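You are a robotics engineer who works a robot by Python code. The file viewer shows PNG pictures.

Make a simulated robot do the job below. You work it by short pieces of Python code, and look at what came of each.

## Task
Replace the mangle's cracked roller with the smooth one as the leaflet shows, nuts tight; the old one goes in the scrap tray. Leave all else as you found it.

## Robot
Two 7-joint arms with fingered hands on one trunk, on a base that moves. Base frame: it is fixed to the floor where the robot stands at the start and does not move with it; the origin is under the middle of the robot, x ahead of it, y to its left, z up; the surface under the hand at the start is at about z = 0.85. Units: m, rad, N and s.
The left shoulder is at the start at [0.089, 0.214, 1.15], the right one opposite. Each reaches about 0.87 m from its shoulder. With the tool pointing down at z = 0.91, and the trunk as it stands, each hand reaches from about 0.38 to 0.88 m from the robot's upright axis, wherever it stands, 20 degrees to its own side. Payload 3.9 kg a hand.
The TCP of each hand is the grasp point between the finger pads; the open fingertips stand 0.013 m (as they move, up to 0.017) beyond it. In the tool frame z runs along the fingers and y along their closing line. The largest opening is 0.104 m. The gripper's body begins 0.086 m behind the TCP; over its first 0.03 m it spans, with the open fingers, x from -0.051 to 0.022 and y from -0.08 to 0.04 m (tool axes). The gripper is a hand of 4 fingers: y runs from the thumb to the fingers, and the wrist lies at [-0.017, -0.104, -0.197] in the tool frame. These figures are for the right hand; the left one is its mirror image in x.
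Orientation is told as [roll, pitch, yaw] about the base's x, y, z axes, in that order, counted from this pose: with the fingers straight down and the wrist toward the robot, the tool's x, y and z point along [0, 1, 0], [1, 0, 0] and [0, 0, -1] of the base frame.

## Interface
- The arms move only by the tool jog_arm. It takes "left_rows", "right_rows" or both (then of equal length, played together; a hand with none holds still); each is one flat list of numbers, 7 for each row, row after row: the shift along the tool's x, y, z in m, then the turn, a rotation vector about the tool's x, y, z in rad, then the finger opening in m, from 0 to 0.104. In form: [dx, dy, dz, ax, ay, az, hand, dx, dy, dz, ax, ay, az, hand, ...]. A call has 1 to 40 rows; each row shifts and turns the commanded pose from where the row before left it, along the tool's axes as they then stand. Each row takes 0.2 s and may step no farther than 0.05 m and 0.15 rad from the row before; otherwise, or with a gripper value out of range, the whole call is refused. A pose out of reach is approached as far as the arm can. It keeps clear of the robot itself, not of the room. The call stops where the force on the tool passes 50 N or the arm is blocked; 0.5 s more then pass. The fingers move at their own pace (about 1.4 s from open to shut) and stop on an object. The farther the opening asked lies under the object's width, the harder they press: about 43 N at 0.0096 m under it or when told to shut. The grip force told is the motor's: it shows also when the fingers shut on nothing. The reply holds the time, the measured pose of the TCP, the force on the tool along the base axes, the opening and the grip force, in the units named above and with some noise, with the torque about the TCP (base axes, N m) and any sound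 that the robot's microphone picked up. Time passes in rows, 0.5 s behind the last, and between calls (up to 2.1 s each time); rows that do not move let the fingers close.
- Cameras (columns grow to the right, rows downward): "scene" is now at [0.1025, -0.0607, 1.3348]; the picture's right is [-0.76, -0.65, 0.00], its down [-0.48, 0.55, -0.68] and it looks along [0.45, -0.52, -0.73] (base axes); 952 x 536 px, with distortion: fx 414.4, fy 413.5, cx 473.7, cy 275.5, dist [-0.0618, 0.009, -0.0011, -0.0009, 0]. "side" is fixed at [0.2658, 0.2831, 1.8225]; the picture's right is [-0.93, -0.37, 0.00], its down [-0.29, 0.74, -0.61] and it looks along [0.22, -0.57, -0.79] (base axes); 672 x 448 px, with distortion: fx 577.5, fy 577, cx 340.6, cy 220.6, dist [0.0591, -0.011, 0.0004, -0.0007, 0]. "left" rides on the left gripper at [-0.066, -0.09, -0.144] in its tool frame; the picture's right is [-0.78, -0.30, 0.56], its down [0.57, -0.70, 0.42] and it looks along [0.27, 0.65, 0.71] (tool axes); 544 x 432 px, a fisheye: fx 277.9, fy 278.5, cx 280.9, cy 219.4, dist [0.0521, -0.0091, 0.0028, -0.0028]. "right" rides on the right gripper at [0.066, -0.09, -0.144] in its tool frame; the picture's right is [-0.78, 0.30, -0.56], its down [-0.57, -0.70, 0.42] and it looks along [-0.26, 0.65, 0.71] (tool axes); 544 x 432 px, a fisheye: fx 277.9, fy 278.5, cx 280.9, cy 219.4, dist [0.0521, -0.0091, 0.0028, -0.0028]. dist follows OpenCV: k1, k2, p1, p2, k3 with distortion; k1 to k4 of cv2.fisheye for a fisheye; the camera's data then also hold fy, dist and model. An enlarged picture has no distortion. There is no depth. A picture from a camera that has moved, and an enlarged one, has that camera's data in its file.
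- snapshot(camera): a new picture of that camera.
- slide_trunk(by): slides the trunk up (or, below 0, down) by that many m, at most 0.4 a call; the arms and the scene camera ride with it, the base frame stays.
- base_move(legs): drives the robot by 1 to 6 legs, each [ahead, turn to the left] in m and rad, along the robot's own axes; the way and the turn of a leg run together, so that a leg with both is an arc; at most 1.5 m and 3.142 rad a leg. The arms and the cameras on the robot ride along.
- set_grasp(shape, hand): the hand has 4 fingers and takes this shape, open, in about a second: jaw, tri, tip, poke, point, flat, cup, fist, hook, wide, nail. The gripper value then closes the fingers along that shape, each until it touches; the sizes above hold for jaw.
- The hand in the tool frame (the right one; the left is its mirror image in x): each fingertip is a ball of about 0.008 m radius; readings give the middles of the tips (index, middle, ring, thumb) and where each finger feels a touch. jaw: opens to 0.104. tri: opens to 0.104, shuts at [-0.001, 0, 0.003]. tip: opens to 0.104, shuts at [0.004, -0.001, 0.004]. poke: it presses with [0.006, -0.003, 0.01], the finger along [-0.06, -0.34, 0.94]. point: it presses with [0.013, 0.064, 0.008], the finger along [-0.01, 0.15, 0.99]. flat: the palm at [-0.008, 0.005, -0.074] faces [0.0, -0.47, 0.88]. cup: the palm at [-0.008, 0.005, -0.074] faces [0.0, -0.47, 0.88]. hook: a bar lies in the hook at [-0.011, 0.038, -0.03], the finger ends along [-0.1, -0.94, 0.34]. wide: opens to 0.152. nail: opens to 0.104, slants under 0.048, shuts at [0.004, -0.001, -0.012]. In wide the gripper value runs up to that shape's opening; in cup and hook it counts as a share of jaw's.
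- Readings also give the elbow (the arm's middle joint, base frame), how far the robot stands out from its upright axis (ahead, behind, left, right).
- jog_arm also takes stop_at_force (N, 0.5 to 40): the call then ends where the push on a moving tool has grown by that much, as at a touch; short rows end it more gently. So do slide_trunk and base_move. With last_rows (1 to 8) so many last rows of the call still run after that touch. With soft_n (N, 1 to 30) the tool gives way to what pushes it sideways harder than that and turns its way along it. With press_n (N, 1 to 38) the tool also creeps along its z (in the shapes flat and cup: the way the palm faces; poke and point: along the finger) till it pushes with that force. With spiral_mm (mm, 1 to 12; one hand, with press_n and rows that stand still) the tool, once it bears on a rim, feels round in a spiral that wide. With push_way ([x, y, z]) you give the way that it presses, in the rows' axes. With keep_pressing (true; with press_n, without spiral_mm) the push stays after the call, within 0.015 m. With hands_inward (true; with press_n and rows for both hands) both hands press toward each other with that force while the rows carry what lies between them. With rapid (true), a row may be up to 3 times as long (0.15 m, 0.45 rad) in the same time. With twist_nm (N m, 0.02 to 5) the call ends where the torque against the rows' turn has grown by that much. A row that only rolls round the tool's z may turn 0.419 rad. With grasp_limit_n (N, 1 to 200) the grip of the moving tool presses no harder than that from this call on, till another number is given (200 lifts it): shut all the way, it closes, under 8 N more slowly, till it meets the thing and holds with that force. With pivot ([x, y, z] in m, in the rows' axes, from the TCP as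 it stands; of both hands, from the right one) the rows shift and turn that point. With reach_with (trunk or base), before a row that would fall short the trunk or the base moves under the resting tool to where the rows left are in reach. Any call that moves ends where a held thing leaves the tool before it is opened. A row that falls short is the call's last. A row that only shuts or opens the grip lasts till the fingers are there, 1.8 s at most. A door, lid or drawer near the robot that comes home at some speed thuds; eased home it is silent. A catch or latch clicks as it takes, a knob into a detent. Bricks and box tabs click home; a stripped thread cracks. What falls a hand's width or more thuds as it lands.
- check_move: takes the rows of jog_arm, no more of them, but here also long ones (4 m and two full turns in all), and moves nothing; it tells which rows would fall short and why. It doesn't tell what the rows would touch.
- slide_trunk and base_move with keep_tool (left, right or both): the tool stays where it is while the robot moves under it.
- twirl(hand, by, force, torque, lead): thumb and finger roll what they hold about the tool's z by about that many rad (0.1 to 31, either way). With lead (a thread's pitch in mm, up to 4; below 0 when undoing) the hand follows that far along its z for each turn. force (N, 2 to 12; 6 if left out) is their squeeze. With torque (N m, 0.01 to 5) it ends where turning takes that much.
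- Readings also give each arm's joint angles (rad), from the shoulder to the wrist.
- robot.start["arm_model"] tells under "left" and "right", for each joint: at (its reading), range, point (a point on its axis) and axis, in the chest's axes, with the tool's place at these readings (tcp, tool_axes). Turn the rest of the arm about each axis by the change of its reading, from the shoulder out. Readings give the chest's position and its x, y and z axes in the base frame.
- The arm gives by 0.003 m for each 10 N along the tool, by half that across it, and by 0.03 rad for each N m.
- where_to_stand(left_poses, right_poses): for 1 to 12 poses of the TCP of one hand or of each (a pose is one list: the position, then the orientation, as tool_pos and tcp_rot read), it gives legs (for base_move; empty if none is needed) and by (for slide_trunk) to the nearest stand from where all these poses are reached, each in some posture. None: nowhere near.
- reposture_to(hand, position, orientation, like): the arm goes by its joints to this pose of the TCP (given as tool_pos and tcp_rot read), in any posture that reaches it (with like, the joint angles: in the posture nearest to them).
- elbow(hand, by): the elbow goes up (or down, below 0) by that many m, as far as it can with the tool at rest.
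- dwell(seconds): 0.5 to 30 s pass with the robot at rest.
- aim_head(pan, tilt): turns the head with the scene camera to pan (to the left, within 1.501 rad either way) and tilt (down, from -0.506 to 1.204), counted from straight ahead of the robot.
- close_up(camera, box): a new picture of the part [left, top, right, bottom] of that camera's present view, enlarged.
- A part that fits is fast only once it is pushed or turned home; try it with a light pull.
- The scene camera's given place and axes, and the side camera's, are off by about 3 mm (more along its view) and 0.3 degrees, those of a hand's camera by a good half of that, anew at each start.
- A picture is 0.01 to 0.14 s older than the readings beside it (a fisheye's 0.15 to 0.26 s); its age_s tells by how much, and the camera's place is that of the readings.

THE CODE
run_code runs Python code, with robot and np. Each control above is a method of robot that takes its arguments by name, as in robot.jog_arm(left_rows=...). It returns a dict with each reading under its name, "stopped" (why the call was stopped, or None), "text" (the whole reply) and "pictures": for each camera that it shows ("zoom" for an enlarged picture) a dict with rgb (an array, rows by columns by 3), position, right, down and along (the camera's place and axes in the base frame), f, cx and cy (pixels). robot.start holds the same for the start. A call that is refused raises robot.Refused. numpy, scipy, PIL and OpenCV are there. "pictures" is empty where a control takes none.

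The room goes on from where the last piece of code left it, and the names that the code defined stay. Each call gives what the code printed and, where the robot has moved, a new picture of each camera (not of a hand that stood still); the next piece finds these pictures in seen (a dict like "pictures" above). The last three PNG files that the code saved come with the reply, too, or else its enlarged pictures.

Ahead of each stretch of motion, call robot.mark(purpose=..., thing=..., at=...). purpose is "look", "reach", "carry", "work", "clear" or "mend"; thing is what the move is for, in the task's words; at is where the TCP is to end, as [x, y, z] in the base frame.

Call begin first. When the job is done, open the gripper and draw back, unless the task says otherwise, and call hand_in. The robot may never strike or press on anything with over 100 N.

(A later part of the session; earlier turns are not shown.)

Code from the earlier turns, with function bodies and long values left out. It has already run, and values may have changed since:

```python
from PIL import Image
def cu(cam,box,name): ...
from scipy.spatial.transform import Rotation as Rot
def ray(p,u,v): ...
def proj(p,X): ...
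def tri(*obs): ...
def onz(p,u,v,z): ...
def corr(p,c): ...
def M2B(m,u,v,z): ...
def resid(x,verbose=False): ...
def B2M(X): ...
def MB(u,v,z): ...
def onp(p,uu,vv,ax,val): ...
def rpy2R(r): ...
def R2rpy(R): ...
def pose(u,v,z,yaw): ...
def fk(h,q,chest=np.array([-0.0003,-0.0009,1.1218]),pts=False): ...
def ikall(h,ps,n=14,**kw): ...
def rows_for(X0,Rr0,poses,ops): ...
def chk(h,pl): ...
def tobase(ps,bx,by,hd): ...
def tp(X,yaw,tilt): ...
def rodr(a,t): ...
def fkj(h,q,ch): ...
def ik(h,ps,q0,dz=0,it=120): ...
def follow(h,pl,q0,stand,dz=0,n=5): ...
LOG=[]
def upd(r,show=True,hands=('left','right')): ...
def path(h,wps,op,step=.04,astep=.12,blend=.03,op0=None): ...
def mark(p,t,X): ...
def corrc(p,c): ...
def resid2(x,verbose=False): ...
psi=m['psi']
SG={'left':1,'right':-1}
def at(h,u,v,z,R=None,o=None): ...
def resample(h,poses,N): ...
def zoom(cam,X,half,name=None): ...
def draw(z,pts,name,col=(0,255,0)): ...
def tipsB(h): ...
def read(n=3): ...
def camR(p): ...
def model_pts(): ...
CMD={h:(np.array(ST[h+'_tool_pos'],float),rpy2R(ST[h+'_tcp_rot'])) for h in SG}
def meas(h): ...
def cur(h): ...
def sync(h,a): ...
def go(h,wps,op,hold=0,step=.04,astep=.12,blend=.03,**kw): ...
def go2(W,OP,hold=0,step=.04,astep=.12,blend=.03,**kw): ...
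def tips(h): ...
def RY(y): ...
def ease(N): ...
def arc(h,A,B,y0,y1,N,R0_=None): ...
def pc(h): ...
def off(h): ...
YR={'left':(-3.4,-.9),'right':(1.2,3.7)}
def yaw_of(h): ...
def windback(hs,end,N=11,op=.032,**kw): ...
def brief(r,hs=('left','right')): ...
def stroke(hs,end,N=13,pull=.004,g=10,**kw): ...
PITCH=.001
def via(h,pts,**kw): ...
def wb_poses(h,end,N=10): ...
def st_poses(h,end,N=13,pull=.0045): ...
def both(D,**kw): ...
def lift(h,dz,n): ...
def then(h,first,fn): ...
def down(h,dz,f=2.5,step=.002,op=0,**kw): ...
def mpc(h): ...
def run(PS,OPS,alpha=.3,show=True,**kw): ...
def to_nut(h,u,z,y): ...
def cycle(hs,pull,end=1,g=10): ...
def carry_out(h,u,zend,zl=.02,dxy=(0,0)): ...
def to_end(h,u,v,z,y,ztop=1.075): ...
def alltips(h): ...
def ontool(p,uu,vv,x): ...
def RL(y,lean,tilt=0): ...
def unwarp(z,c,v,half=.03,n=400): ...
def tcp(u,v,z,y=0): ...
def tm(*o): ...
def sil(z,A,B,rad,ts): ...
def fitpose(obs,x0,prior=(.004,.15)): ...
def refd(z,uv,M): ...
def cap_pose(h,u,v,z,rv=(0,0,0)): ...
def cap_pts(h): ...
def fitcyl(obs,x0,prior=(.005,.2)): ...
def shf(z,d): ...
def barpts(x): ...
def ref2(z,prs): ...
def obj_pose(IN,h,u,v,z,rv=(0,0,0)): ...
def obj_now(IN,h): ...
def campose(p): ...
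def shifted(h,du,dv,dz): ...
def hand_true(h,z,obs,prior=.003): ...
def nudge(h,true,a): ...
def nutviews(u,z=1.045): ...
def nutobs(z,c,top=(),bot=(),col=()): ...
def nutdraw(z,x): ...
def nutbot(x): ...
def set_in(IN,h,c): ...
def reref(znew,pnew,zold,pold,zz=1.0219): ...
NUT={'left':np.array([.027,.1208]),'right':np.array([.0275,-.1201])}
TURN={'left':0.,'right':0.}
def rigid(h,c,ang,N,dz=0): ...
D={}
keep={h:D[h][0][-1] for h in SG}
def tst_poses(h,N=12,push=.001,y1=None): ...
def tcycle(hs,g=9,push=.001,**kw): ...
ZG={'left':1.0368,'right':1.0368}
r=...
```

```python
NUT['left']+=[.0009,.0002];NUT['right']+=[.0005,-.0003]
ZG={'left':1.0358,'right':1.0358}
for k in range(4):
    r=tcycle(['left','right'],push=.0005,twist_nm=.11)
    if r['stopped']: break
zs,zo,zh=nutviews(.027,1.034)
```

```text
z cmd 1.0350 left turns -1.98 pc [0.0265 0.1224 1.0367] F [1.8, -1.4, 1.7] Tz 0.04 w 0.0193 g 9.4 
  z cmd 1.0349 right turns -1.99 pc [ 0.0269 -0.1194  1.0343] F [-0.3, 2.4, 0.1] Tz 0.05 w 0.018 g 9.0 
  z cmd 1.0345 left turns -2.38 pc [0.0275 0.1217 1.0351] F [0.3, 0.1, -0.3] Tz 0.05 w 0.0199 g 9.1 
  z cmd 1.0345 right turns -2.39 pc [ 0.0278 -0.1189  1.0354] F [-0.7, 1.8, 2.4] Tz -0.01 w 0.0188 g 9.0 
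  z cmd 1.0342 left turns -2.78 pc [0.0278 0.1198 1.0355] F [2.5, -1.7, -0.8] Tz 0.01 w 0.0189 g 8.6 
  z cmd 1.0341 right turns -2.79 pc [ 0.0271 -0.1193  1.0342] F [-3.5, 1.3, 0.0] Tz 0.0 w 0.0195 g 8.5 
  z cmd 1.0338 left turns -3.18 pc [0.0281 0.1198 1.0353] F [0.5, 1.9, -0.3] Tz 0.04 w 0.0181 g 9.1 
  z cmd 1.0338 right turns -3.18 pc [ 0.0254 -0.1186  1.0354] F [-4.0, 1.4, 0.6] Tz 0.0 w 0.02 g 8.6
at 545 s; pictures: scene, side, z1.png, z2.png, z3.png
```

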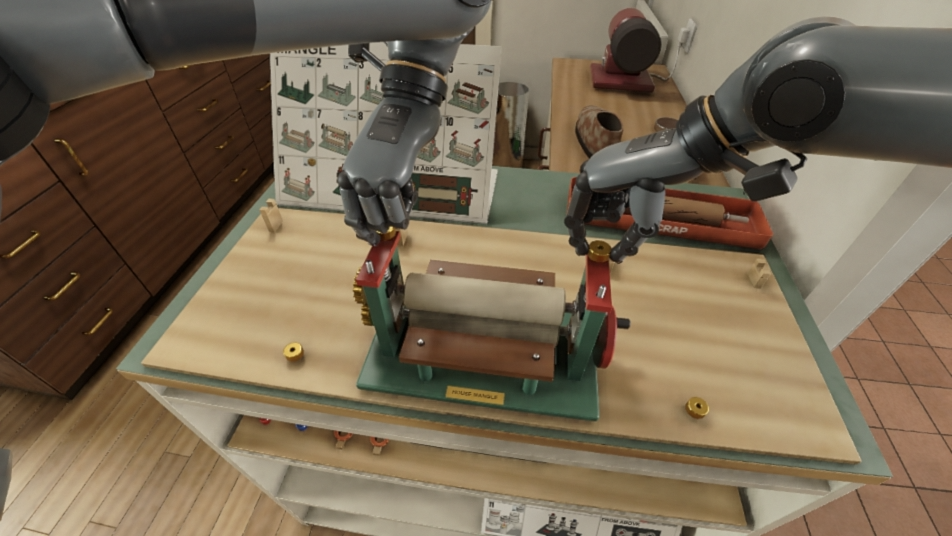

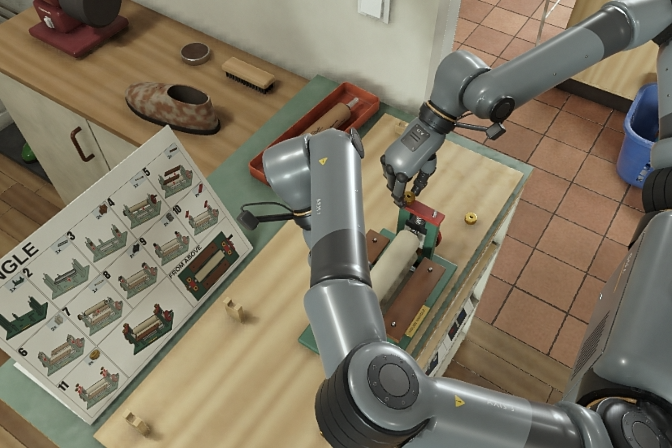

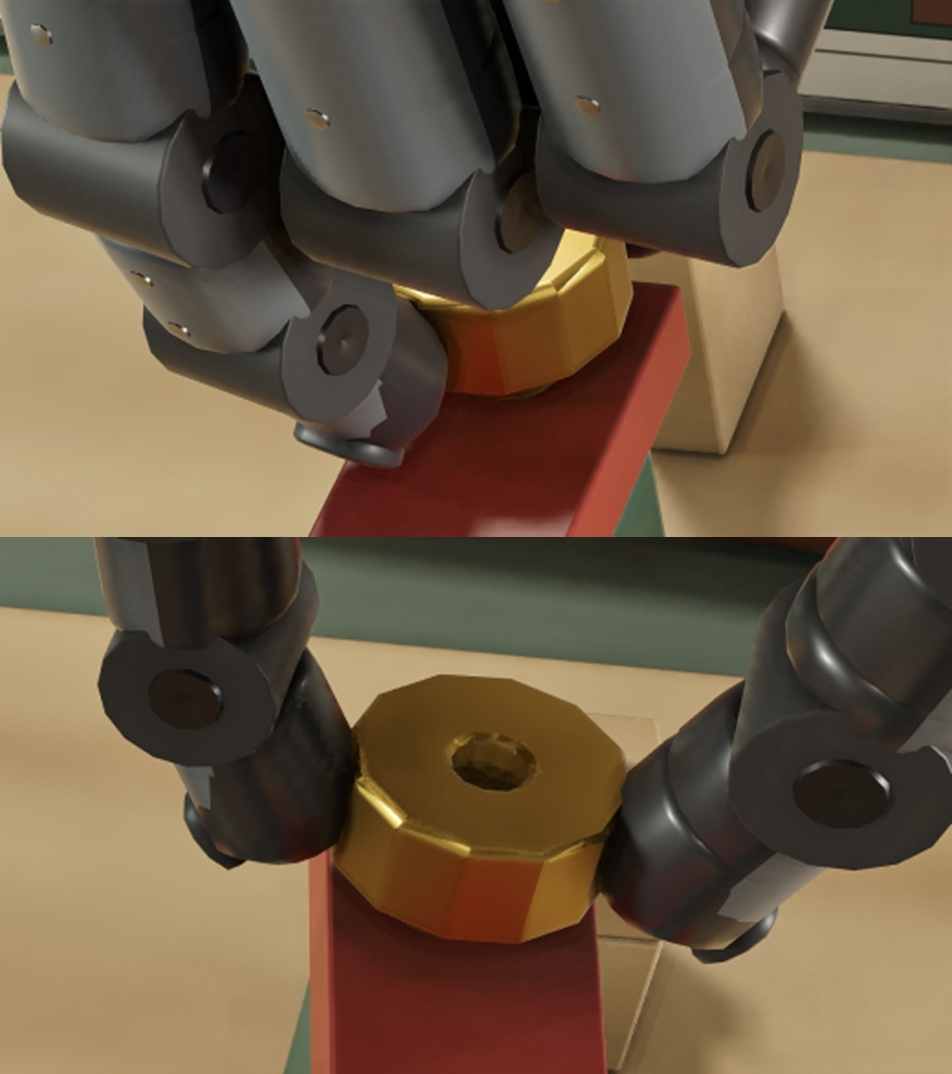

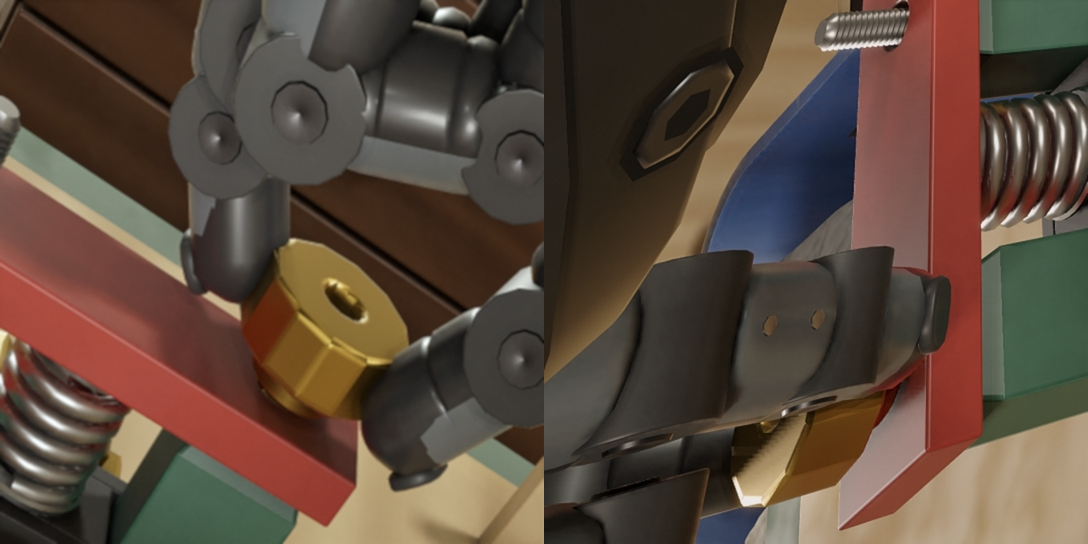

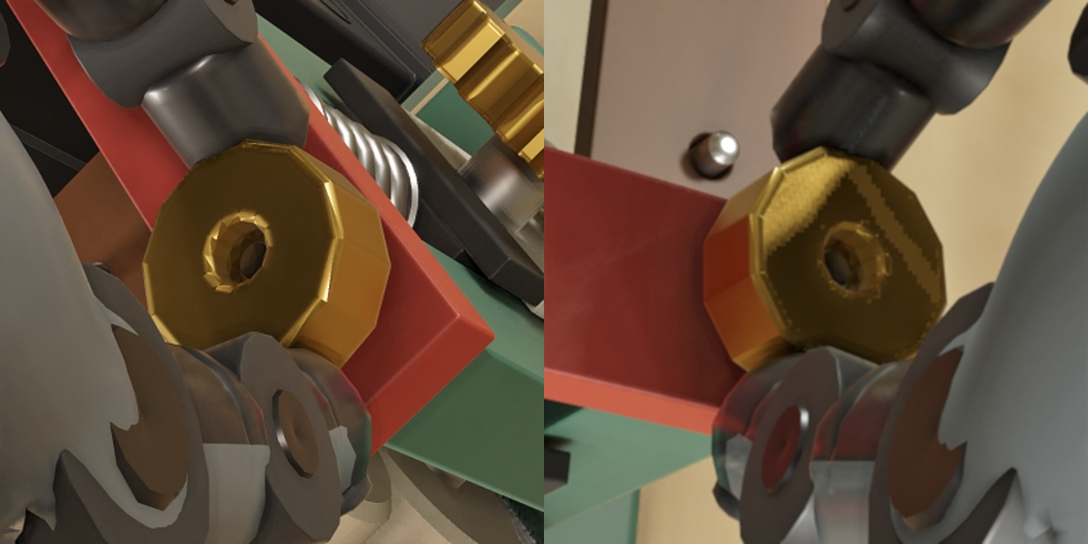

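```python
NUT['right']+=[-.0008,.0002]
for k in range(3):
    r=tcycle(['left','right'],push=.0003,twist_nm=.11)
    print(r['left_wrist_torque'],r['right_wrist_torque'])
    if r['stopped'] or max(abs(r[h+'_wrist_torque'][2]) for h in SG)>.075: break
print(r['text'])
zs,zo,zh=nutviews(.027,1.034)
```

```text
z cmd 1.0337 left turns -3.57 pc [0.0272 0.1215 1.0364] F [-0.7, 4.2, 1.8] Tz 0.06 w 0.0165 g 9.1 
  z cmd 1.0337 right turns -3.58 pc [ 0.0269 -0.1192  1.0365] F [0.0, -1.5, -0.7] Tz 0.03 w 0.0215 g 9.8 
[0.06, 0.02, 0.06] [0.0, 0.01, 0.03]
  z cmd 1.0332 left turns -3.97 pc [0.0275 0.1214 1.0345] F [0.2, -1.2, -0.6] Tz -0.01 w 0.0208 g 3.6 
  z cmd 1.0332 right turns -3.98 pc [ 0.0289 -0.1194  1.0345] F [-1.9, 3.0, 0.8] Tz 0.01 w 0.0197 g 9.3 
[0.03, 0.02, -0.01] [0.0, 0.05, 0.01]
  z cmd 1.0331 left turns -4.37 pc [0.0279 0.1192 1.0355] F [-1.0, 1.0, 0.4] Tz 0.16 w 0.0216 g 8.7 stopped in row 13 (left hand): the torque grew by the amount asked; the commanded pose is now the measured one
  z cmd 1.0331 right turns -4.38 pc [ 0.0269 -0.1187  1.0344] F [-0.4, 1.2, -0.3] Tz 0.04 w 0.0196 g 6.3 stopped in row 13 (left hand): the torque grew by the amount asked; the commanded pose is now the measured one
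[-0.02, 0.0, 0.16] [-0.01, 0.01, 0.04]
time: 571.2
left_tool_pos: [0.4375, -0.1341, 1.0385]
left_tcp_rot: [0.007, 0.005, 2.877]
left_wrist_force: [-1.0, 1.0, 0.4]
left_wrist_torque: [-0.02, 0.0, 0.16]
left_gripper_width: 0.0216
left_grasp_force: 8.7
left_shape: tip
left_fingertips: [[-0.0082, 0.0148, 0.0044], [0.0121, -0.0021, -0.0575], [0.0299, -0.0047, -0.0647], [-0.0004, -0.0195, 0.0024]]
left_touch: [[-0.0084, 0.0082, 0.0045], -, -, [-0.0016, -0.0138, 0.003]]
left_joint angles: [1.852, 0.972, -1.527, 1.581, 2.482, -1.948, -2.204]
left_elbow: [0.3129, 0.0927, 1.2607]
right_tool_pos: [0.3941, -0.364, 1.0374]
right_tcp_rot: [0.001, -0.004, 1.186]
right_wrist_force: [-0.4, 1.2, -0.3]
right_wrist_torque: [-0.01, 0.01, 0.04]
right_gripper_width: 0.0196
right_grasp_force: 6.3
right_shape: tip
right_fingertips: [[0.0084, 0.0151, 0.0037], [-0.011, -0.0034, -0.0554], [-0.0291, -0.0049, -0.0639], [0.0003, -0.0204, 0.003]]
right_touch: [[0.0076, 0.0098, 0.0039], -, -, [0.0018, -0.0125, 0.0026]]
right_joint angles: [2.042, 1.452, -1.749, 2.157, 2.314, -0.826, -0.475]
right_elbow: [0.0827, -0.6627, 1.2878]
left joints allow a turn about the tool's z of: [0.873, -5.585]
right joints allow a turn about the tool's z of: [3.491, -2.967]
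trunk travel left (down, up): [-0.579, 0.361]
robot x, y, heading: [-0.0658, -0.1972, -0.161]
stands out: [0.644, 0.235, 0.42, 0.513]
chest position: [-0.0644, -0.1955, 1.1253]
chest axes: [[0.9875, -0.1574, 0.0], [0.1574, 0.9875, -0.0003], [0.0, 0.0003, 1.0]]
head pan, tilt: [0.099, 0.798]
stopped in row 13 (left hand): the torque grew by the amount asked; the commanded pose is now the measured one
at 571 s; pictures: scene, right, left, side, z1.png, z2.png, z3.png
```

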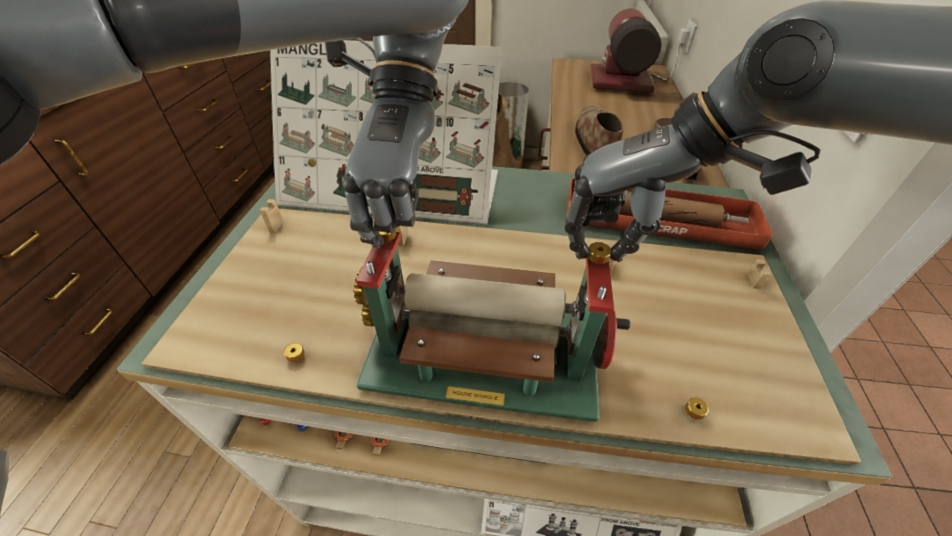

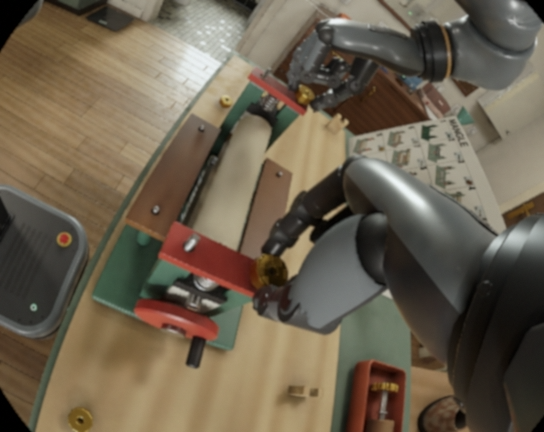

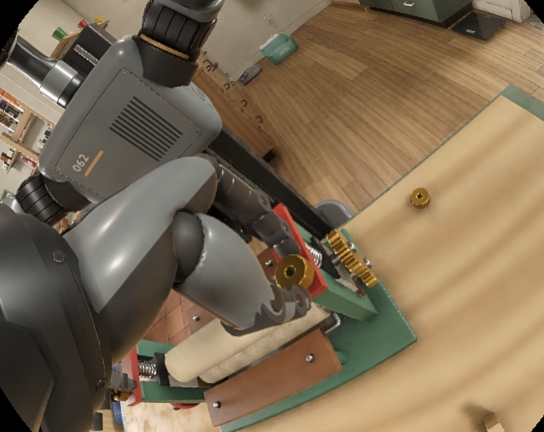

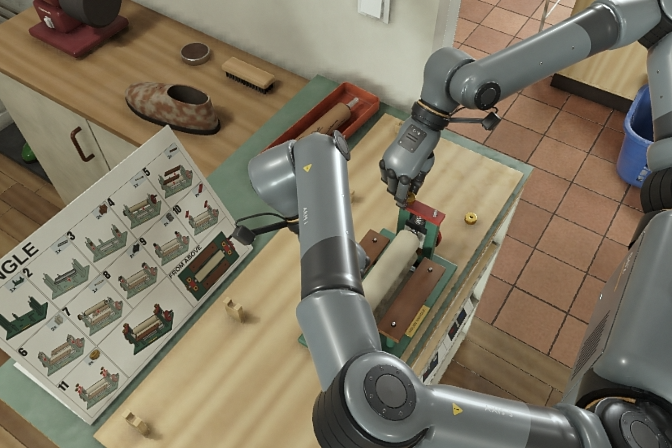

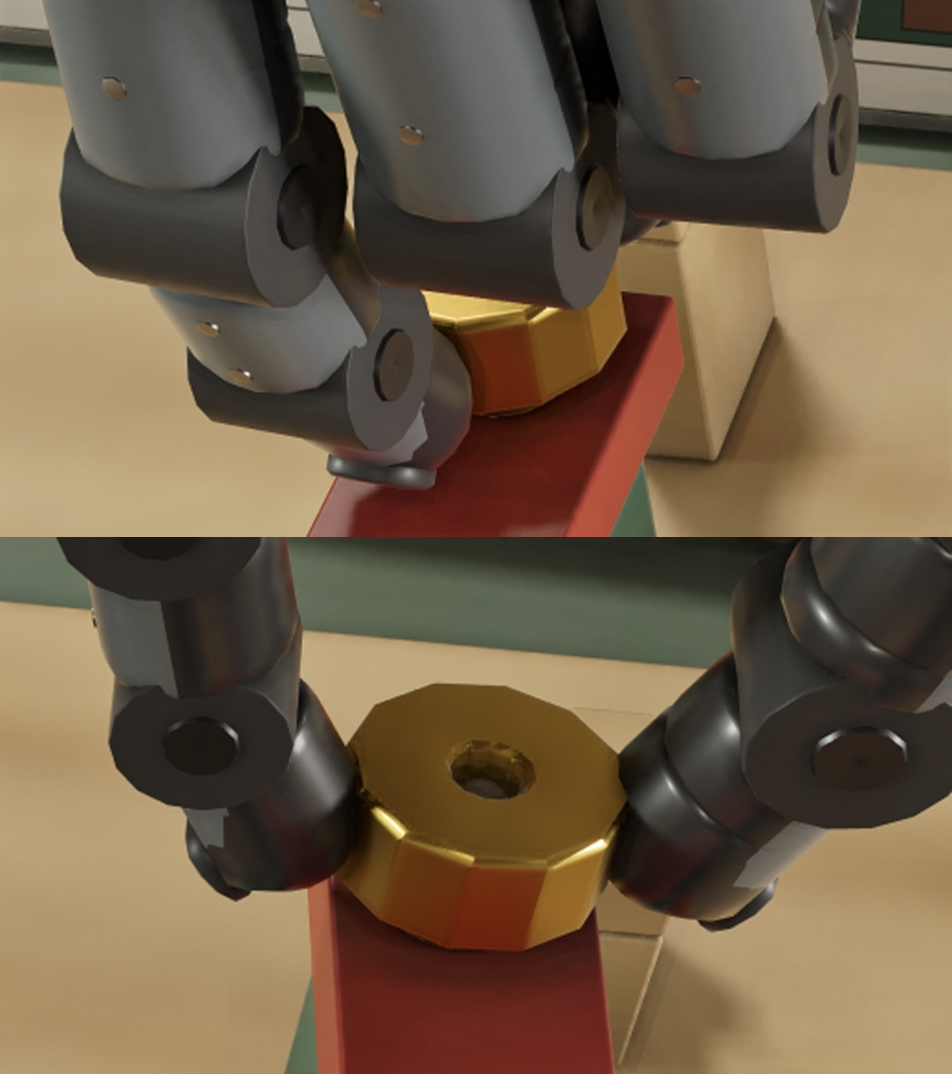

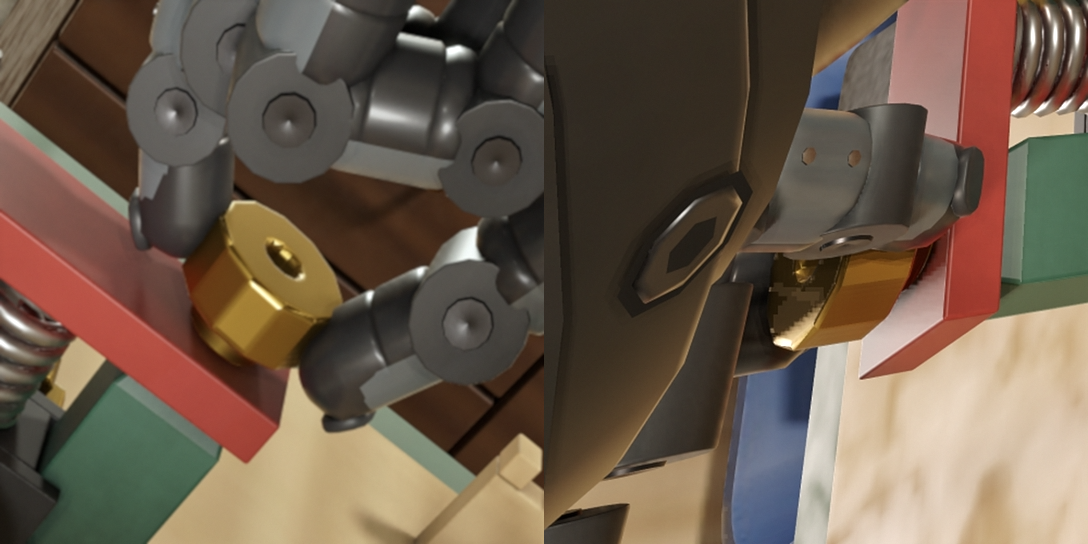

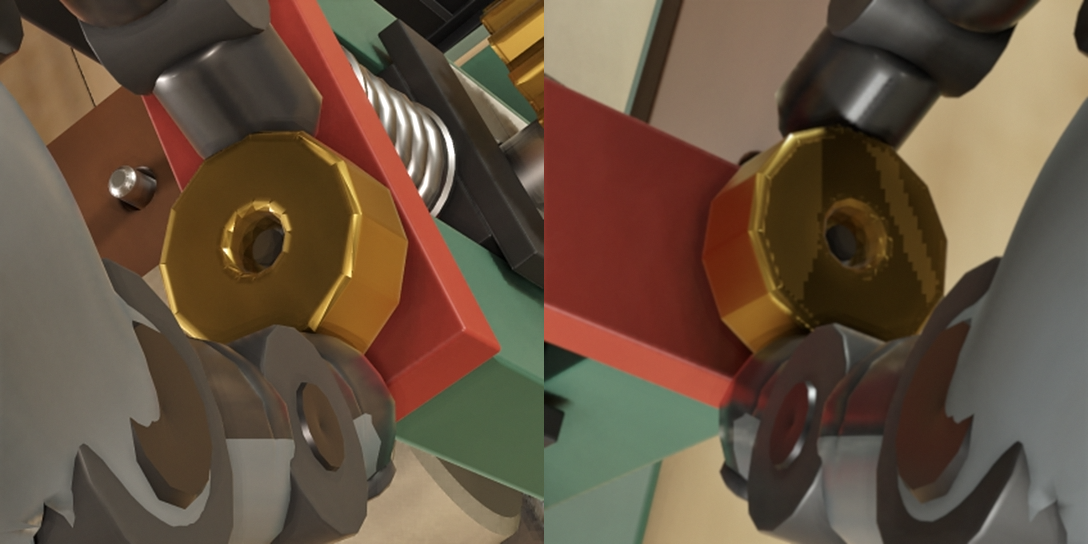

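```python
for h in SG:
    X,R=meas(h);CMD[h]=at(h,*(mpc(h)*.4+.6*np.array([*NUT[h],1.0342])),R=RY(R2rpy(R)[2]-psi));print(h,pc(h),yaw_of(h))
h='right';c=np.array([*NUT[h],1.0338]);y=yaw_of(h)
P=arc(h,pc(h),c,y,.3,10)
print(robot.check_move(right_rows=rows_for(*cur(h),P,[0]*len(P)))['text'])
```

```text
left [0.0279 0.1203 1.0347] -3.194621827477222
right [ 0.0271 -0.1196  1.0343] 1.3975634797023657
every row is in reach
right fingertips at the last pose, as now bent (base frame): [[0.406, -0.36, 1.032], [0.39, -0.381, 1.092], [0.39, -0.4, 1.1], [0.372, -0.372, 1.033]]
at 571 s; pictures: scene, side
```

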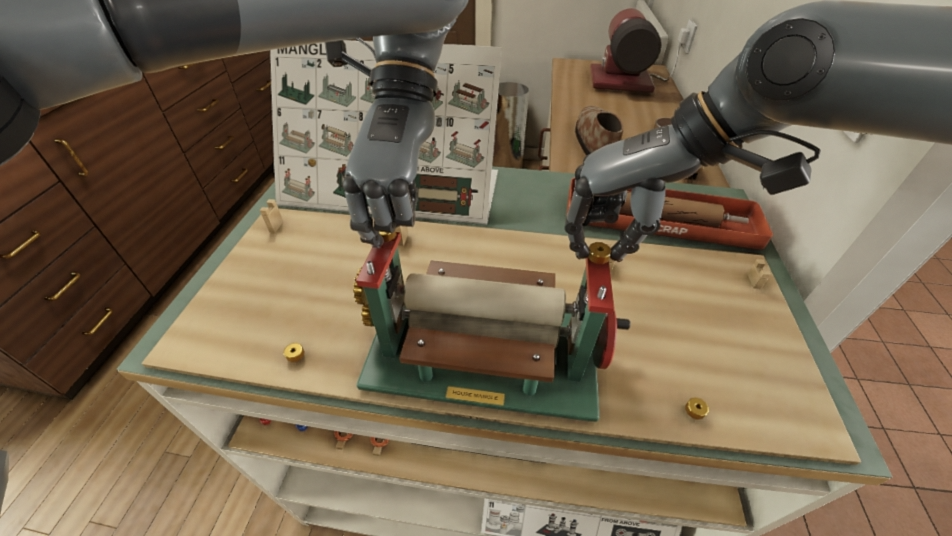

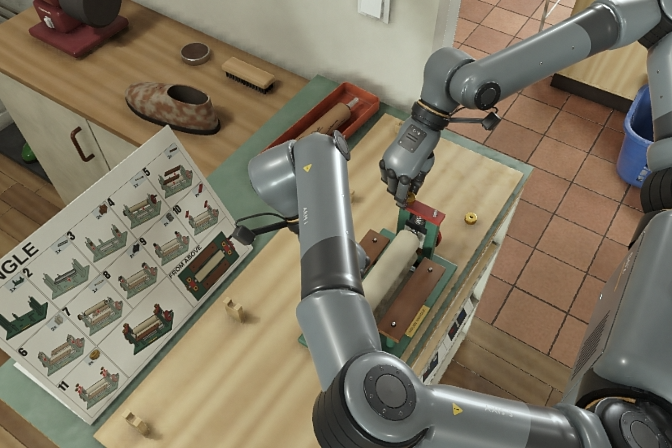

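```python
P=arc('right',pc('right'),c,yaw_of('right'),.4,12)
r=both({'right':(P,0)},alpha=.1,twist_nm=.12,grasp_limit_n=9)
print(r['left_wrist_torque'],r['right_wrist_torque'],r['left_grasp_force'])
z1=zoom('scene',MB(.027,-.12,1.03),22,'z1');z2=zoom('left',MB(.027,-.12,1.03),26,'z2')
```

```text
right err mm [ 2.9 -1.3 -0.1]
t 575.0 stopped: None
  right pc [ 0.03   -0.1215  1.0337] rpy [0.006  0.     0.4056] F [2.2, -2.9, 0.1] T [0.0, 0.01, 0.07] w 0.0196 g 9.4
[0.02, 0.01, 0.05] [0.0, 0.01, 0.07] 8.9
at 575 s; pictures: scene, right, side, z1.png, z2.png
```

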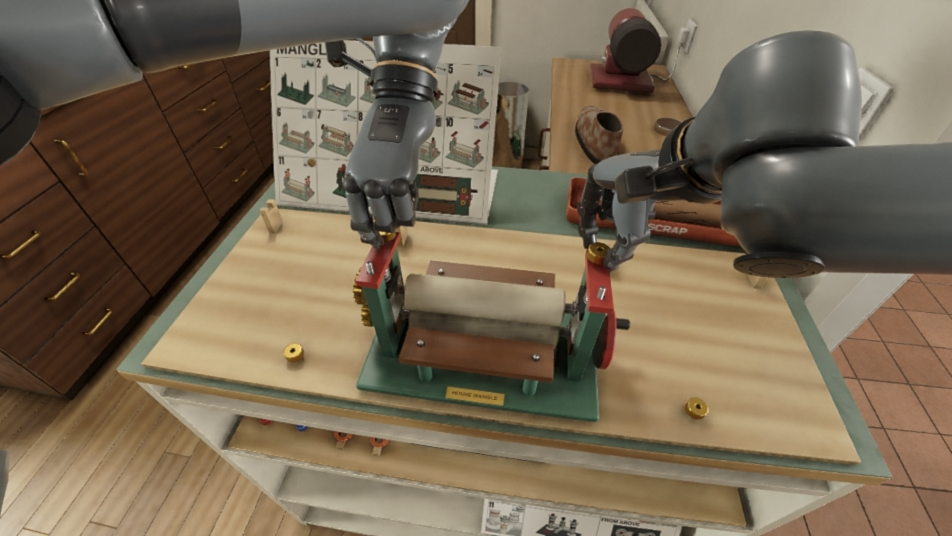

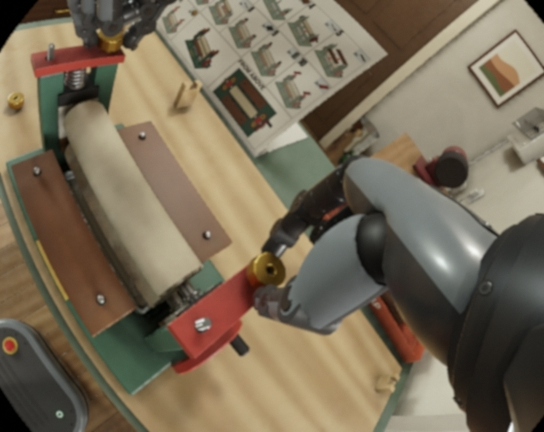

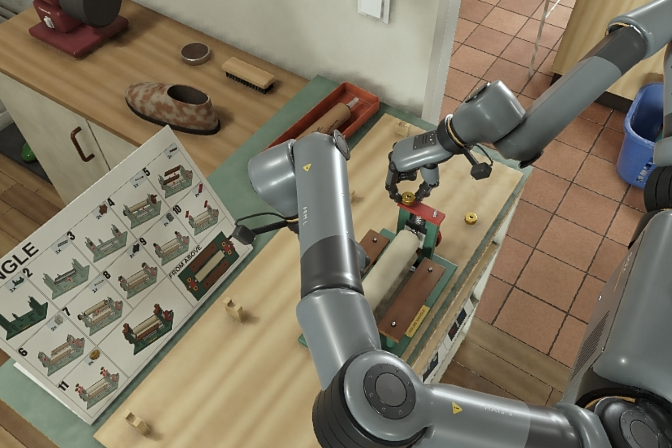

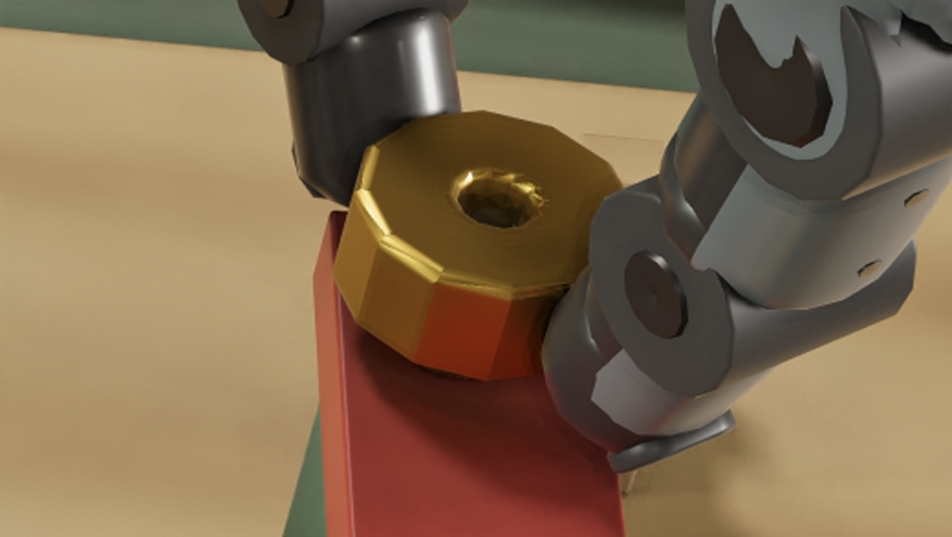

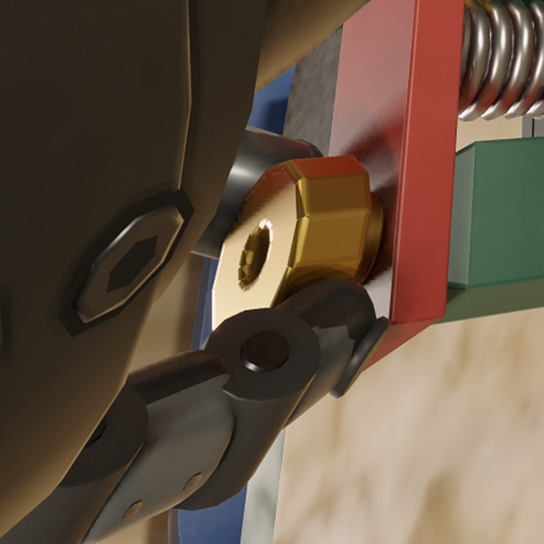

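```python
zh2={h:zoom(h,MB(.027,SG[h]*.12,1.034),42) for h in SG}
Image.fromarray(np.vstack([np.hstack([zh[h]['rgb'],zh2[h]['rgb']]) for h in SG])).save('z3.png')
for t in LOG[-4:]:
    print([ln for ln in t.split('\n') if 'torque' in ln or 'sound' in ln or 'touch' in ln or 'fingertips' in ln])
```

```text
['left_wrist_torque: [-0.02, 0.0, 0.16]', 'left_fingertips: [[-0.0082, 0.0148, 0.0044], [0.0121, -0.0021, -0.0575], [0.0299, -0.0047, -0.0647], [-0.0004, -0.0195, 0.0024]]', 'left_touch: [[-0.0084, 0.0082, 0.0045], -, -, [-0.0016, -0.0138, 0.003]]', 'right_wrist_torque: [-0.01, 0.01, 0.04]', 'right_fingertips: [[0.0084, 0.0151, 0.0037], [-0.011, -0.0034, -0.0554], [-0.0291, -0.0049, -0.0639], [0.0003, -0.0204, 0.003]]', 'right_touch: [[0.0076, 0.0098, 0.0039], -, -, [0.0018, -0.0125, 0.0026]]', 'stopped in row 13 (left hand): the torque grew by the amount asked; the commanded pose is now the measured one']
['left_wrist_torque: [-0.02, 0.0, 0.16]', 'left_fingertips: [[-0.0082, 0.0148, 0.0044], [0.0121, -0.0021, -0.0575], [0.0299, -0.0047, -0.0647], [-0.0004, -0.0195, 0.0024]]', 'left_touch: [[-0.0084, 0.0082, 0.0045], -, -, [-0.0016, -0.0138, 0.003]]', 'right_wrist_torque: [-0.01, 0.01, 0.04]', 'right_fingertips: [[0.0084, 0.0151, 0.0037], [-0.011, -0.0034, -0.0554], [-0.0291, -0.0049, -0.0639], [0.0003, -0.0204, 0.003]]', 'right_touch: [[0.0076, 0.0098, 0.0039], -, -, [0.0018, -0.0125, 0.0026]]', 'stopped in row 13 (left hand): the torque grew by the amount asked; the commanded pose is now the measured one']
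['left_wrist_torque: [0.02, 0.01, 0.05]', 'left_fingertips: [[-0.0082, 0.0148, 0.0044], [0.0121, -0.0021, -0.0575], [0.0299, -0.0047, -0.0647], [-0.0011, -0.0204, 0.002]]', 'left_touch: [[-0.008, 0.0097, 0.0034], -, -, [-0.0008, -0.0143, 0.0014]]', 'right_wrist_torque: [0.0, 0.01, 0.07]', 'right_fingertips: [[0.0084, 0.0151, 0.0037], [-0.0114, -0.0019, -0.0563], [-0.0291, -0.0049, -0.0639], [-0.0001, -0.0193, 0.0028]]', 'right_touch: [[0.008, 0.0092, 0.0034], -, -, [0.0023, -0.0136, 0.002]]']
['left_wrist_torque: [0.02, 0.01, 0.05]', 'left_fingertips: [[-0.0082, 0.0148, 0.0044], [0.0121, -0.0021, -0.0575], [0.0299, -0.0047, -0.0647], [-0.0011, -0.0204, 0.002]]', 'left_touch: [[-0.008, 0.0097, 0.0034], -, -, [-0.0008, -0.0143, 0.0014]]', 'right_wrist_torque: [0.0, 0.01, 0.07]', 'right_fingertips: [[0.0084, 0.0151, 0.0037], [-0.0114, -0.0019, -0.0563], [-0.0291, -0.0049, -0.0639], [-0.0001, -0.0193, 0.0028]]', 'right_touch: [[0.008, 0.0092, 0.0034], -, -, [0.0023, -0.0136, 0.002]]']
at 575 s; pictures: z3.png
```

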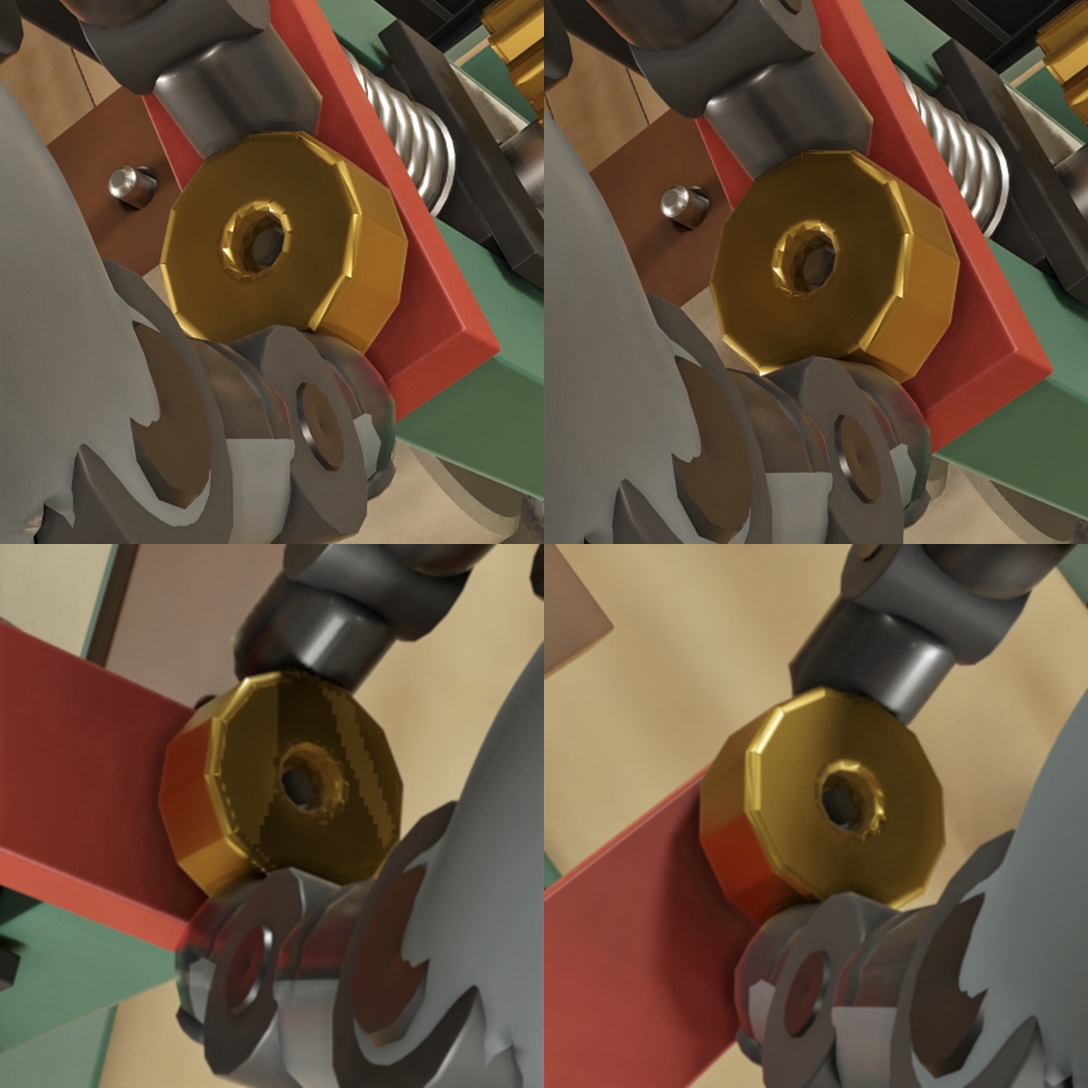

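```python
D={}
for h,dy in (('left',-.28),('right',-.36)):
    y=R2rpy(cur(h)[1])[2]-psi;p=pc(h);q=p+{'left':np.zeros(3),'right':np.array([.0006,-.0006,0])}[h]
    D[h]=(arc(h,p,q,y,y+dy,6),0)
print(robot.check_move(**{h+'_rows':rows_for(*cur(h),D[h][0],[0]*6) for h in D})['text'].split('\n')[0])
zb={h:zoom('scene',MB(.027,SG[h]*.12,1.03),22) for h in SG}
r=both(D,alpha=.1,grasp_limit_n=10)
za={h:zoom('scene',MB(.027,SG[h]*.12,1.03),22) for h in SG}
zh3={h:zoom(h,MB(.027,SG[h]*.12,1.034),42) for h in SG}
Image.fromarray(np.vstack([np.hstack([zh2[h]['rgb'],zh3[h]['rgb']]) for h in SG])).save('z3.png')
Image.fromarray(np.vstack([np.hstack([zb[h]['rgb'][:,230:750],za[h]['rgb'][:,230:750]]) for h in SG])).save('z2.png')
```

```text
every row is in reach
left err mm [-1.5 -3.1  0.1]
right err mm [ 1.8 -3.9  1. ]
t 576.6 stopped: None
  left pc [0.0264 0.1172 1.0348] rpy [ 0.009  -0.001   2.8096] F [-2.9, -1.1, -0.3] T [-0.02, 0.02, 0.11] w 0.0199 g 9.7
  right pc [ 0.0299 -0.1249  1.0348] rpy [0.005  0.002  0.0436] F [1.2, -6.1, -0.5] T [-0.03, -0.02, 0.09] w 0.0204 g 10.2
at 577 s; pictures: scene, right, left, side, z3.png, z2.png
```

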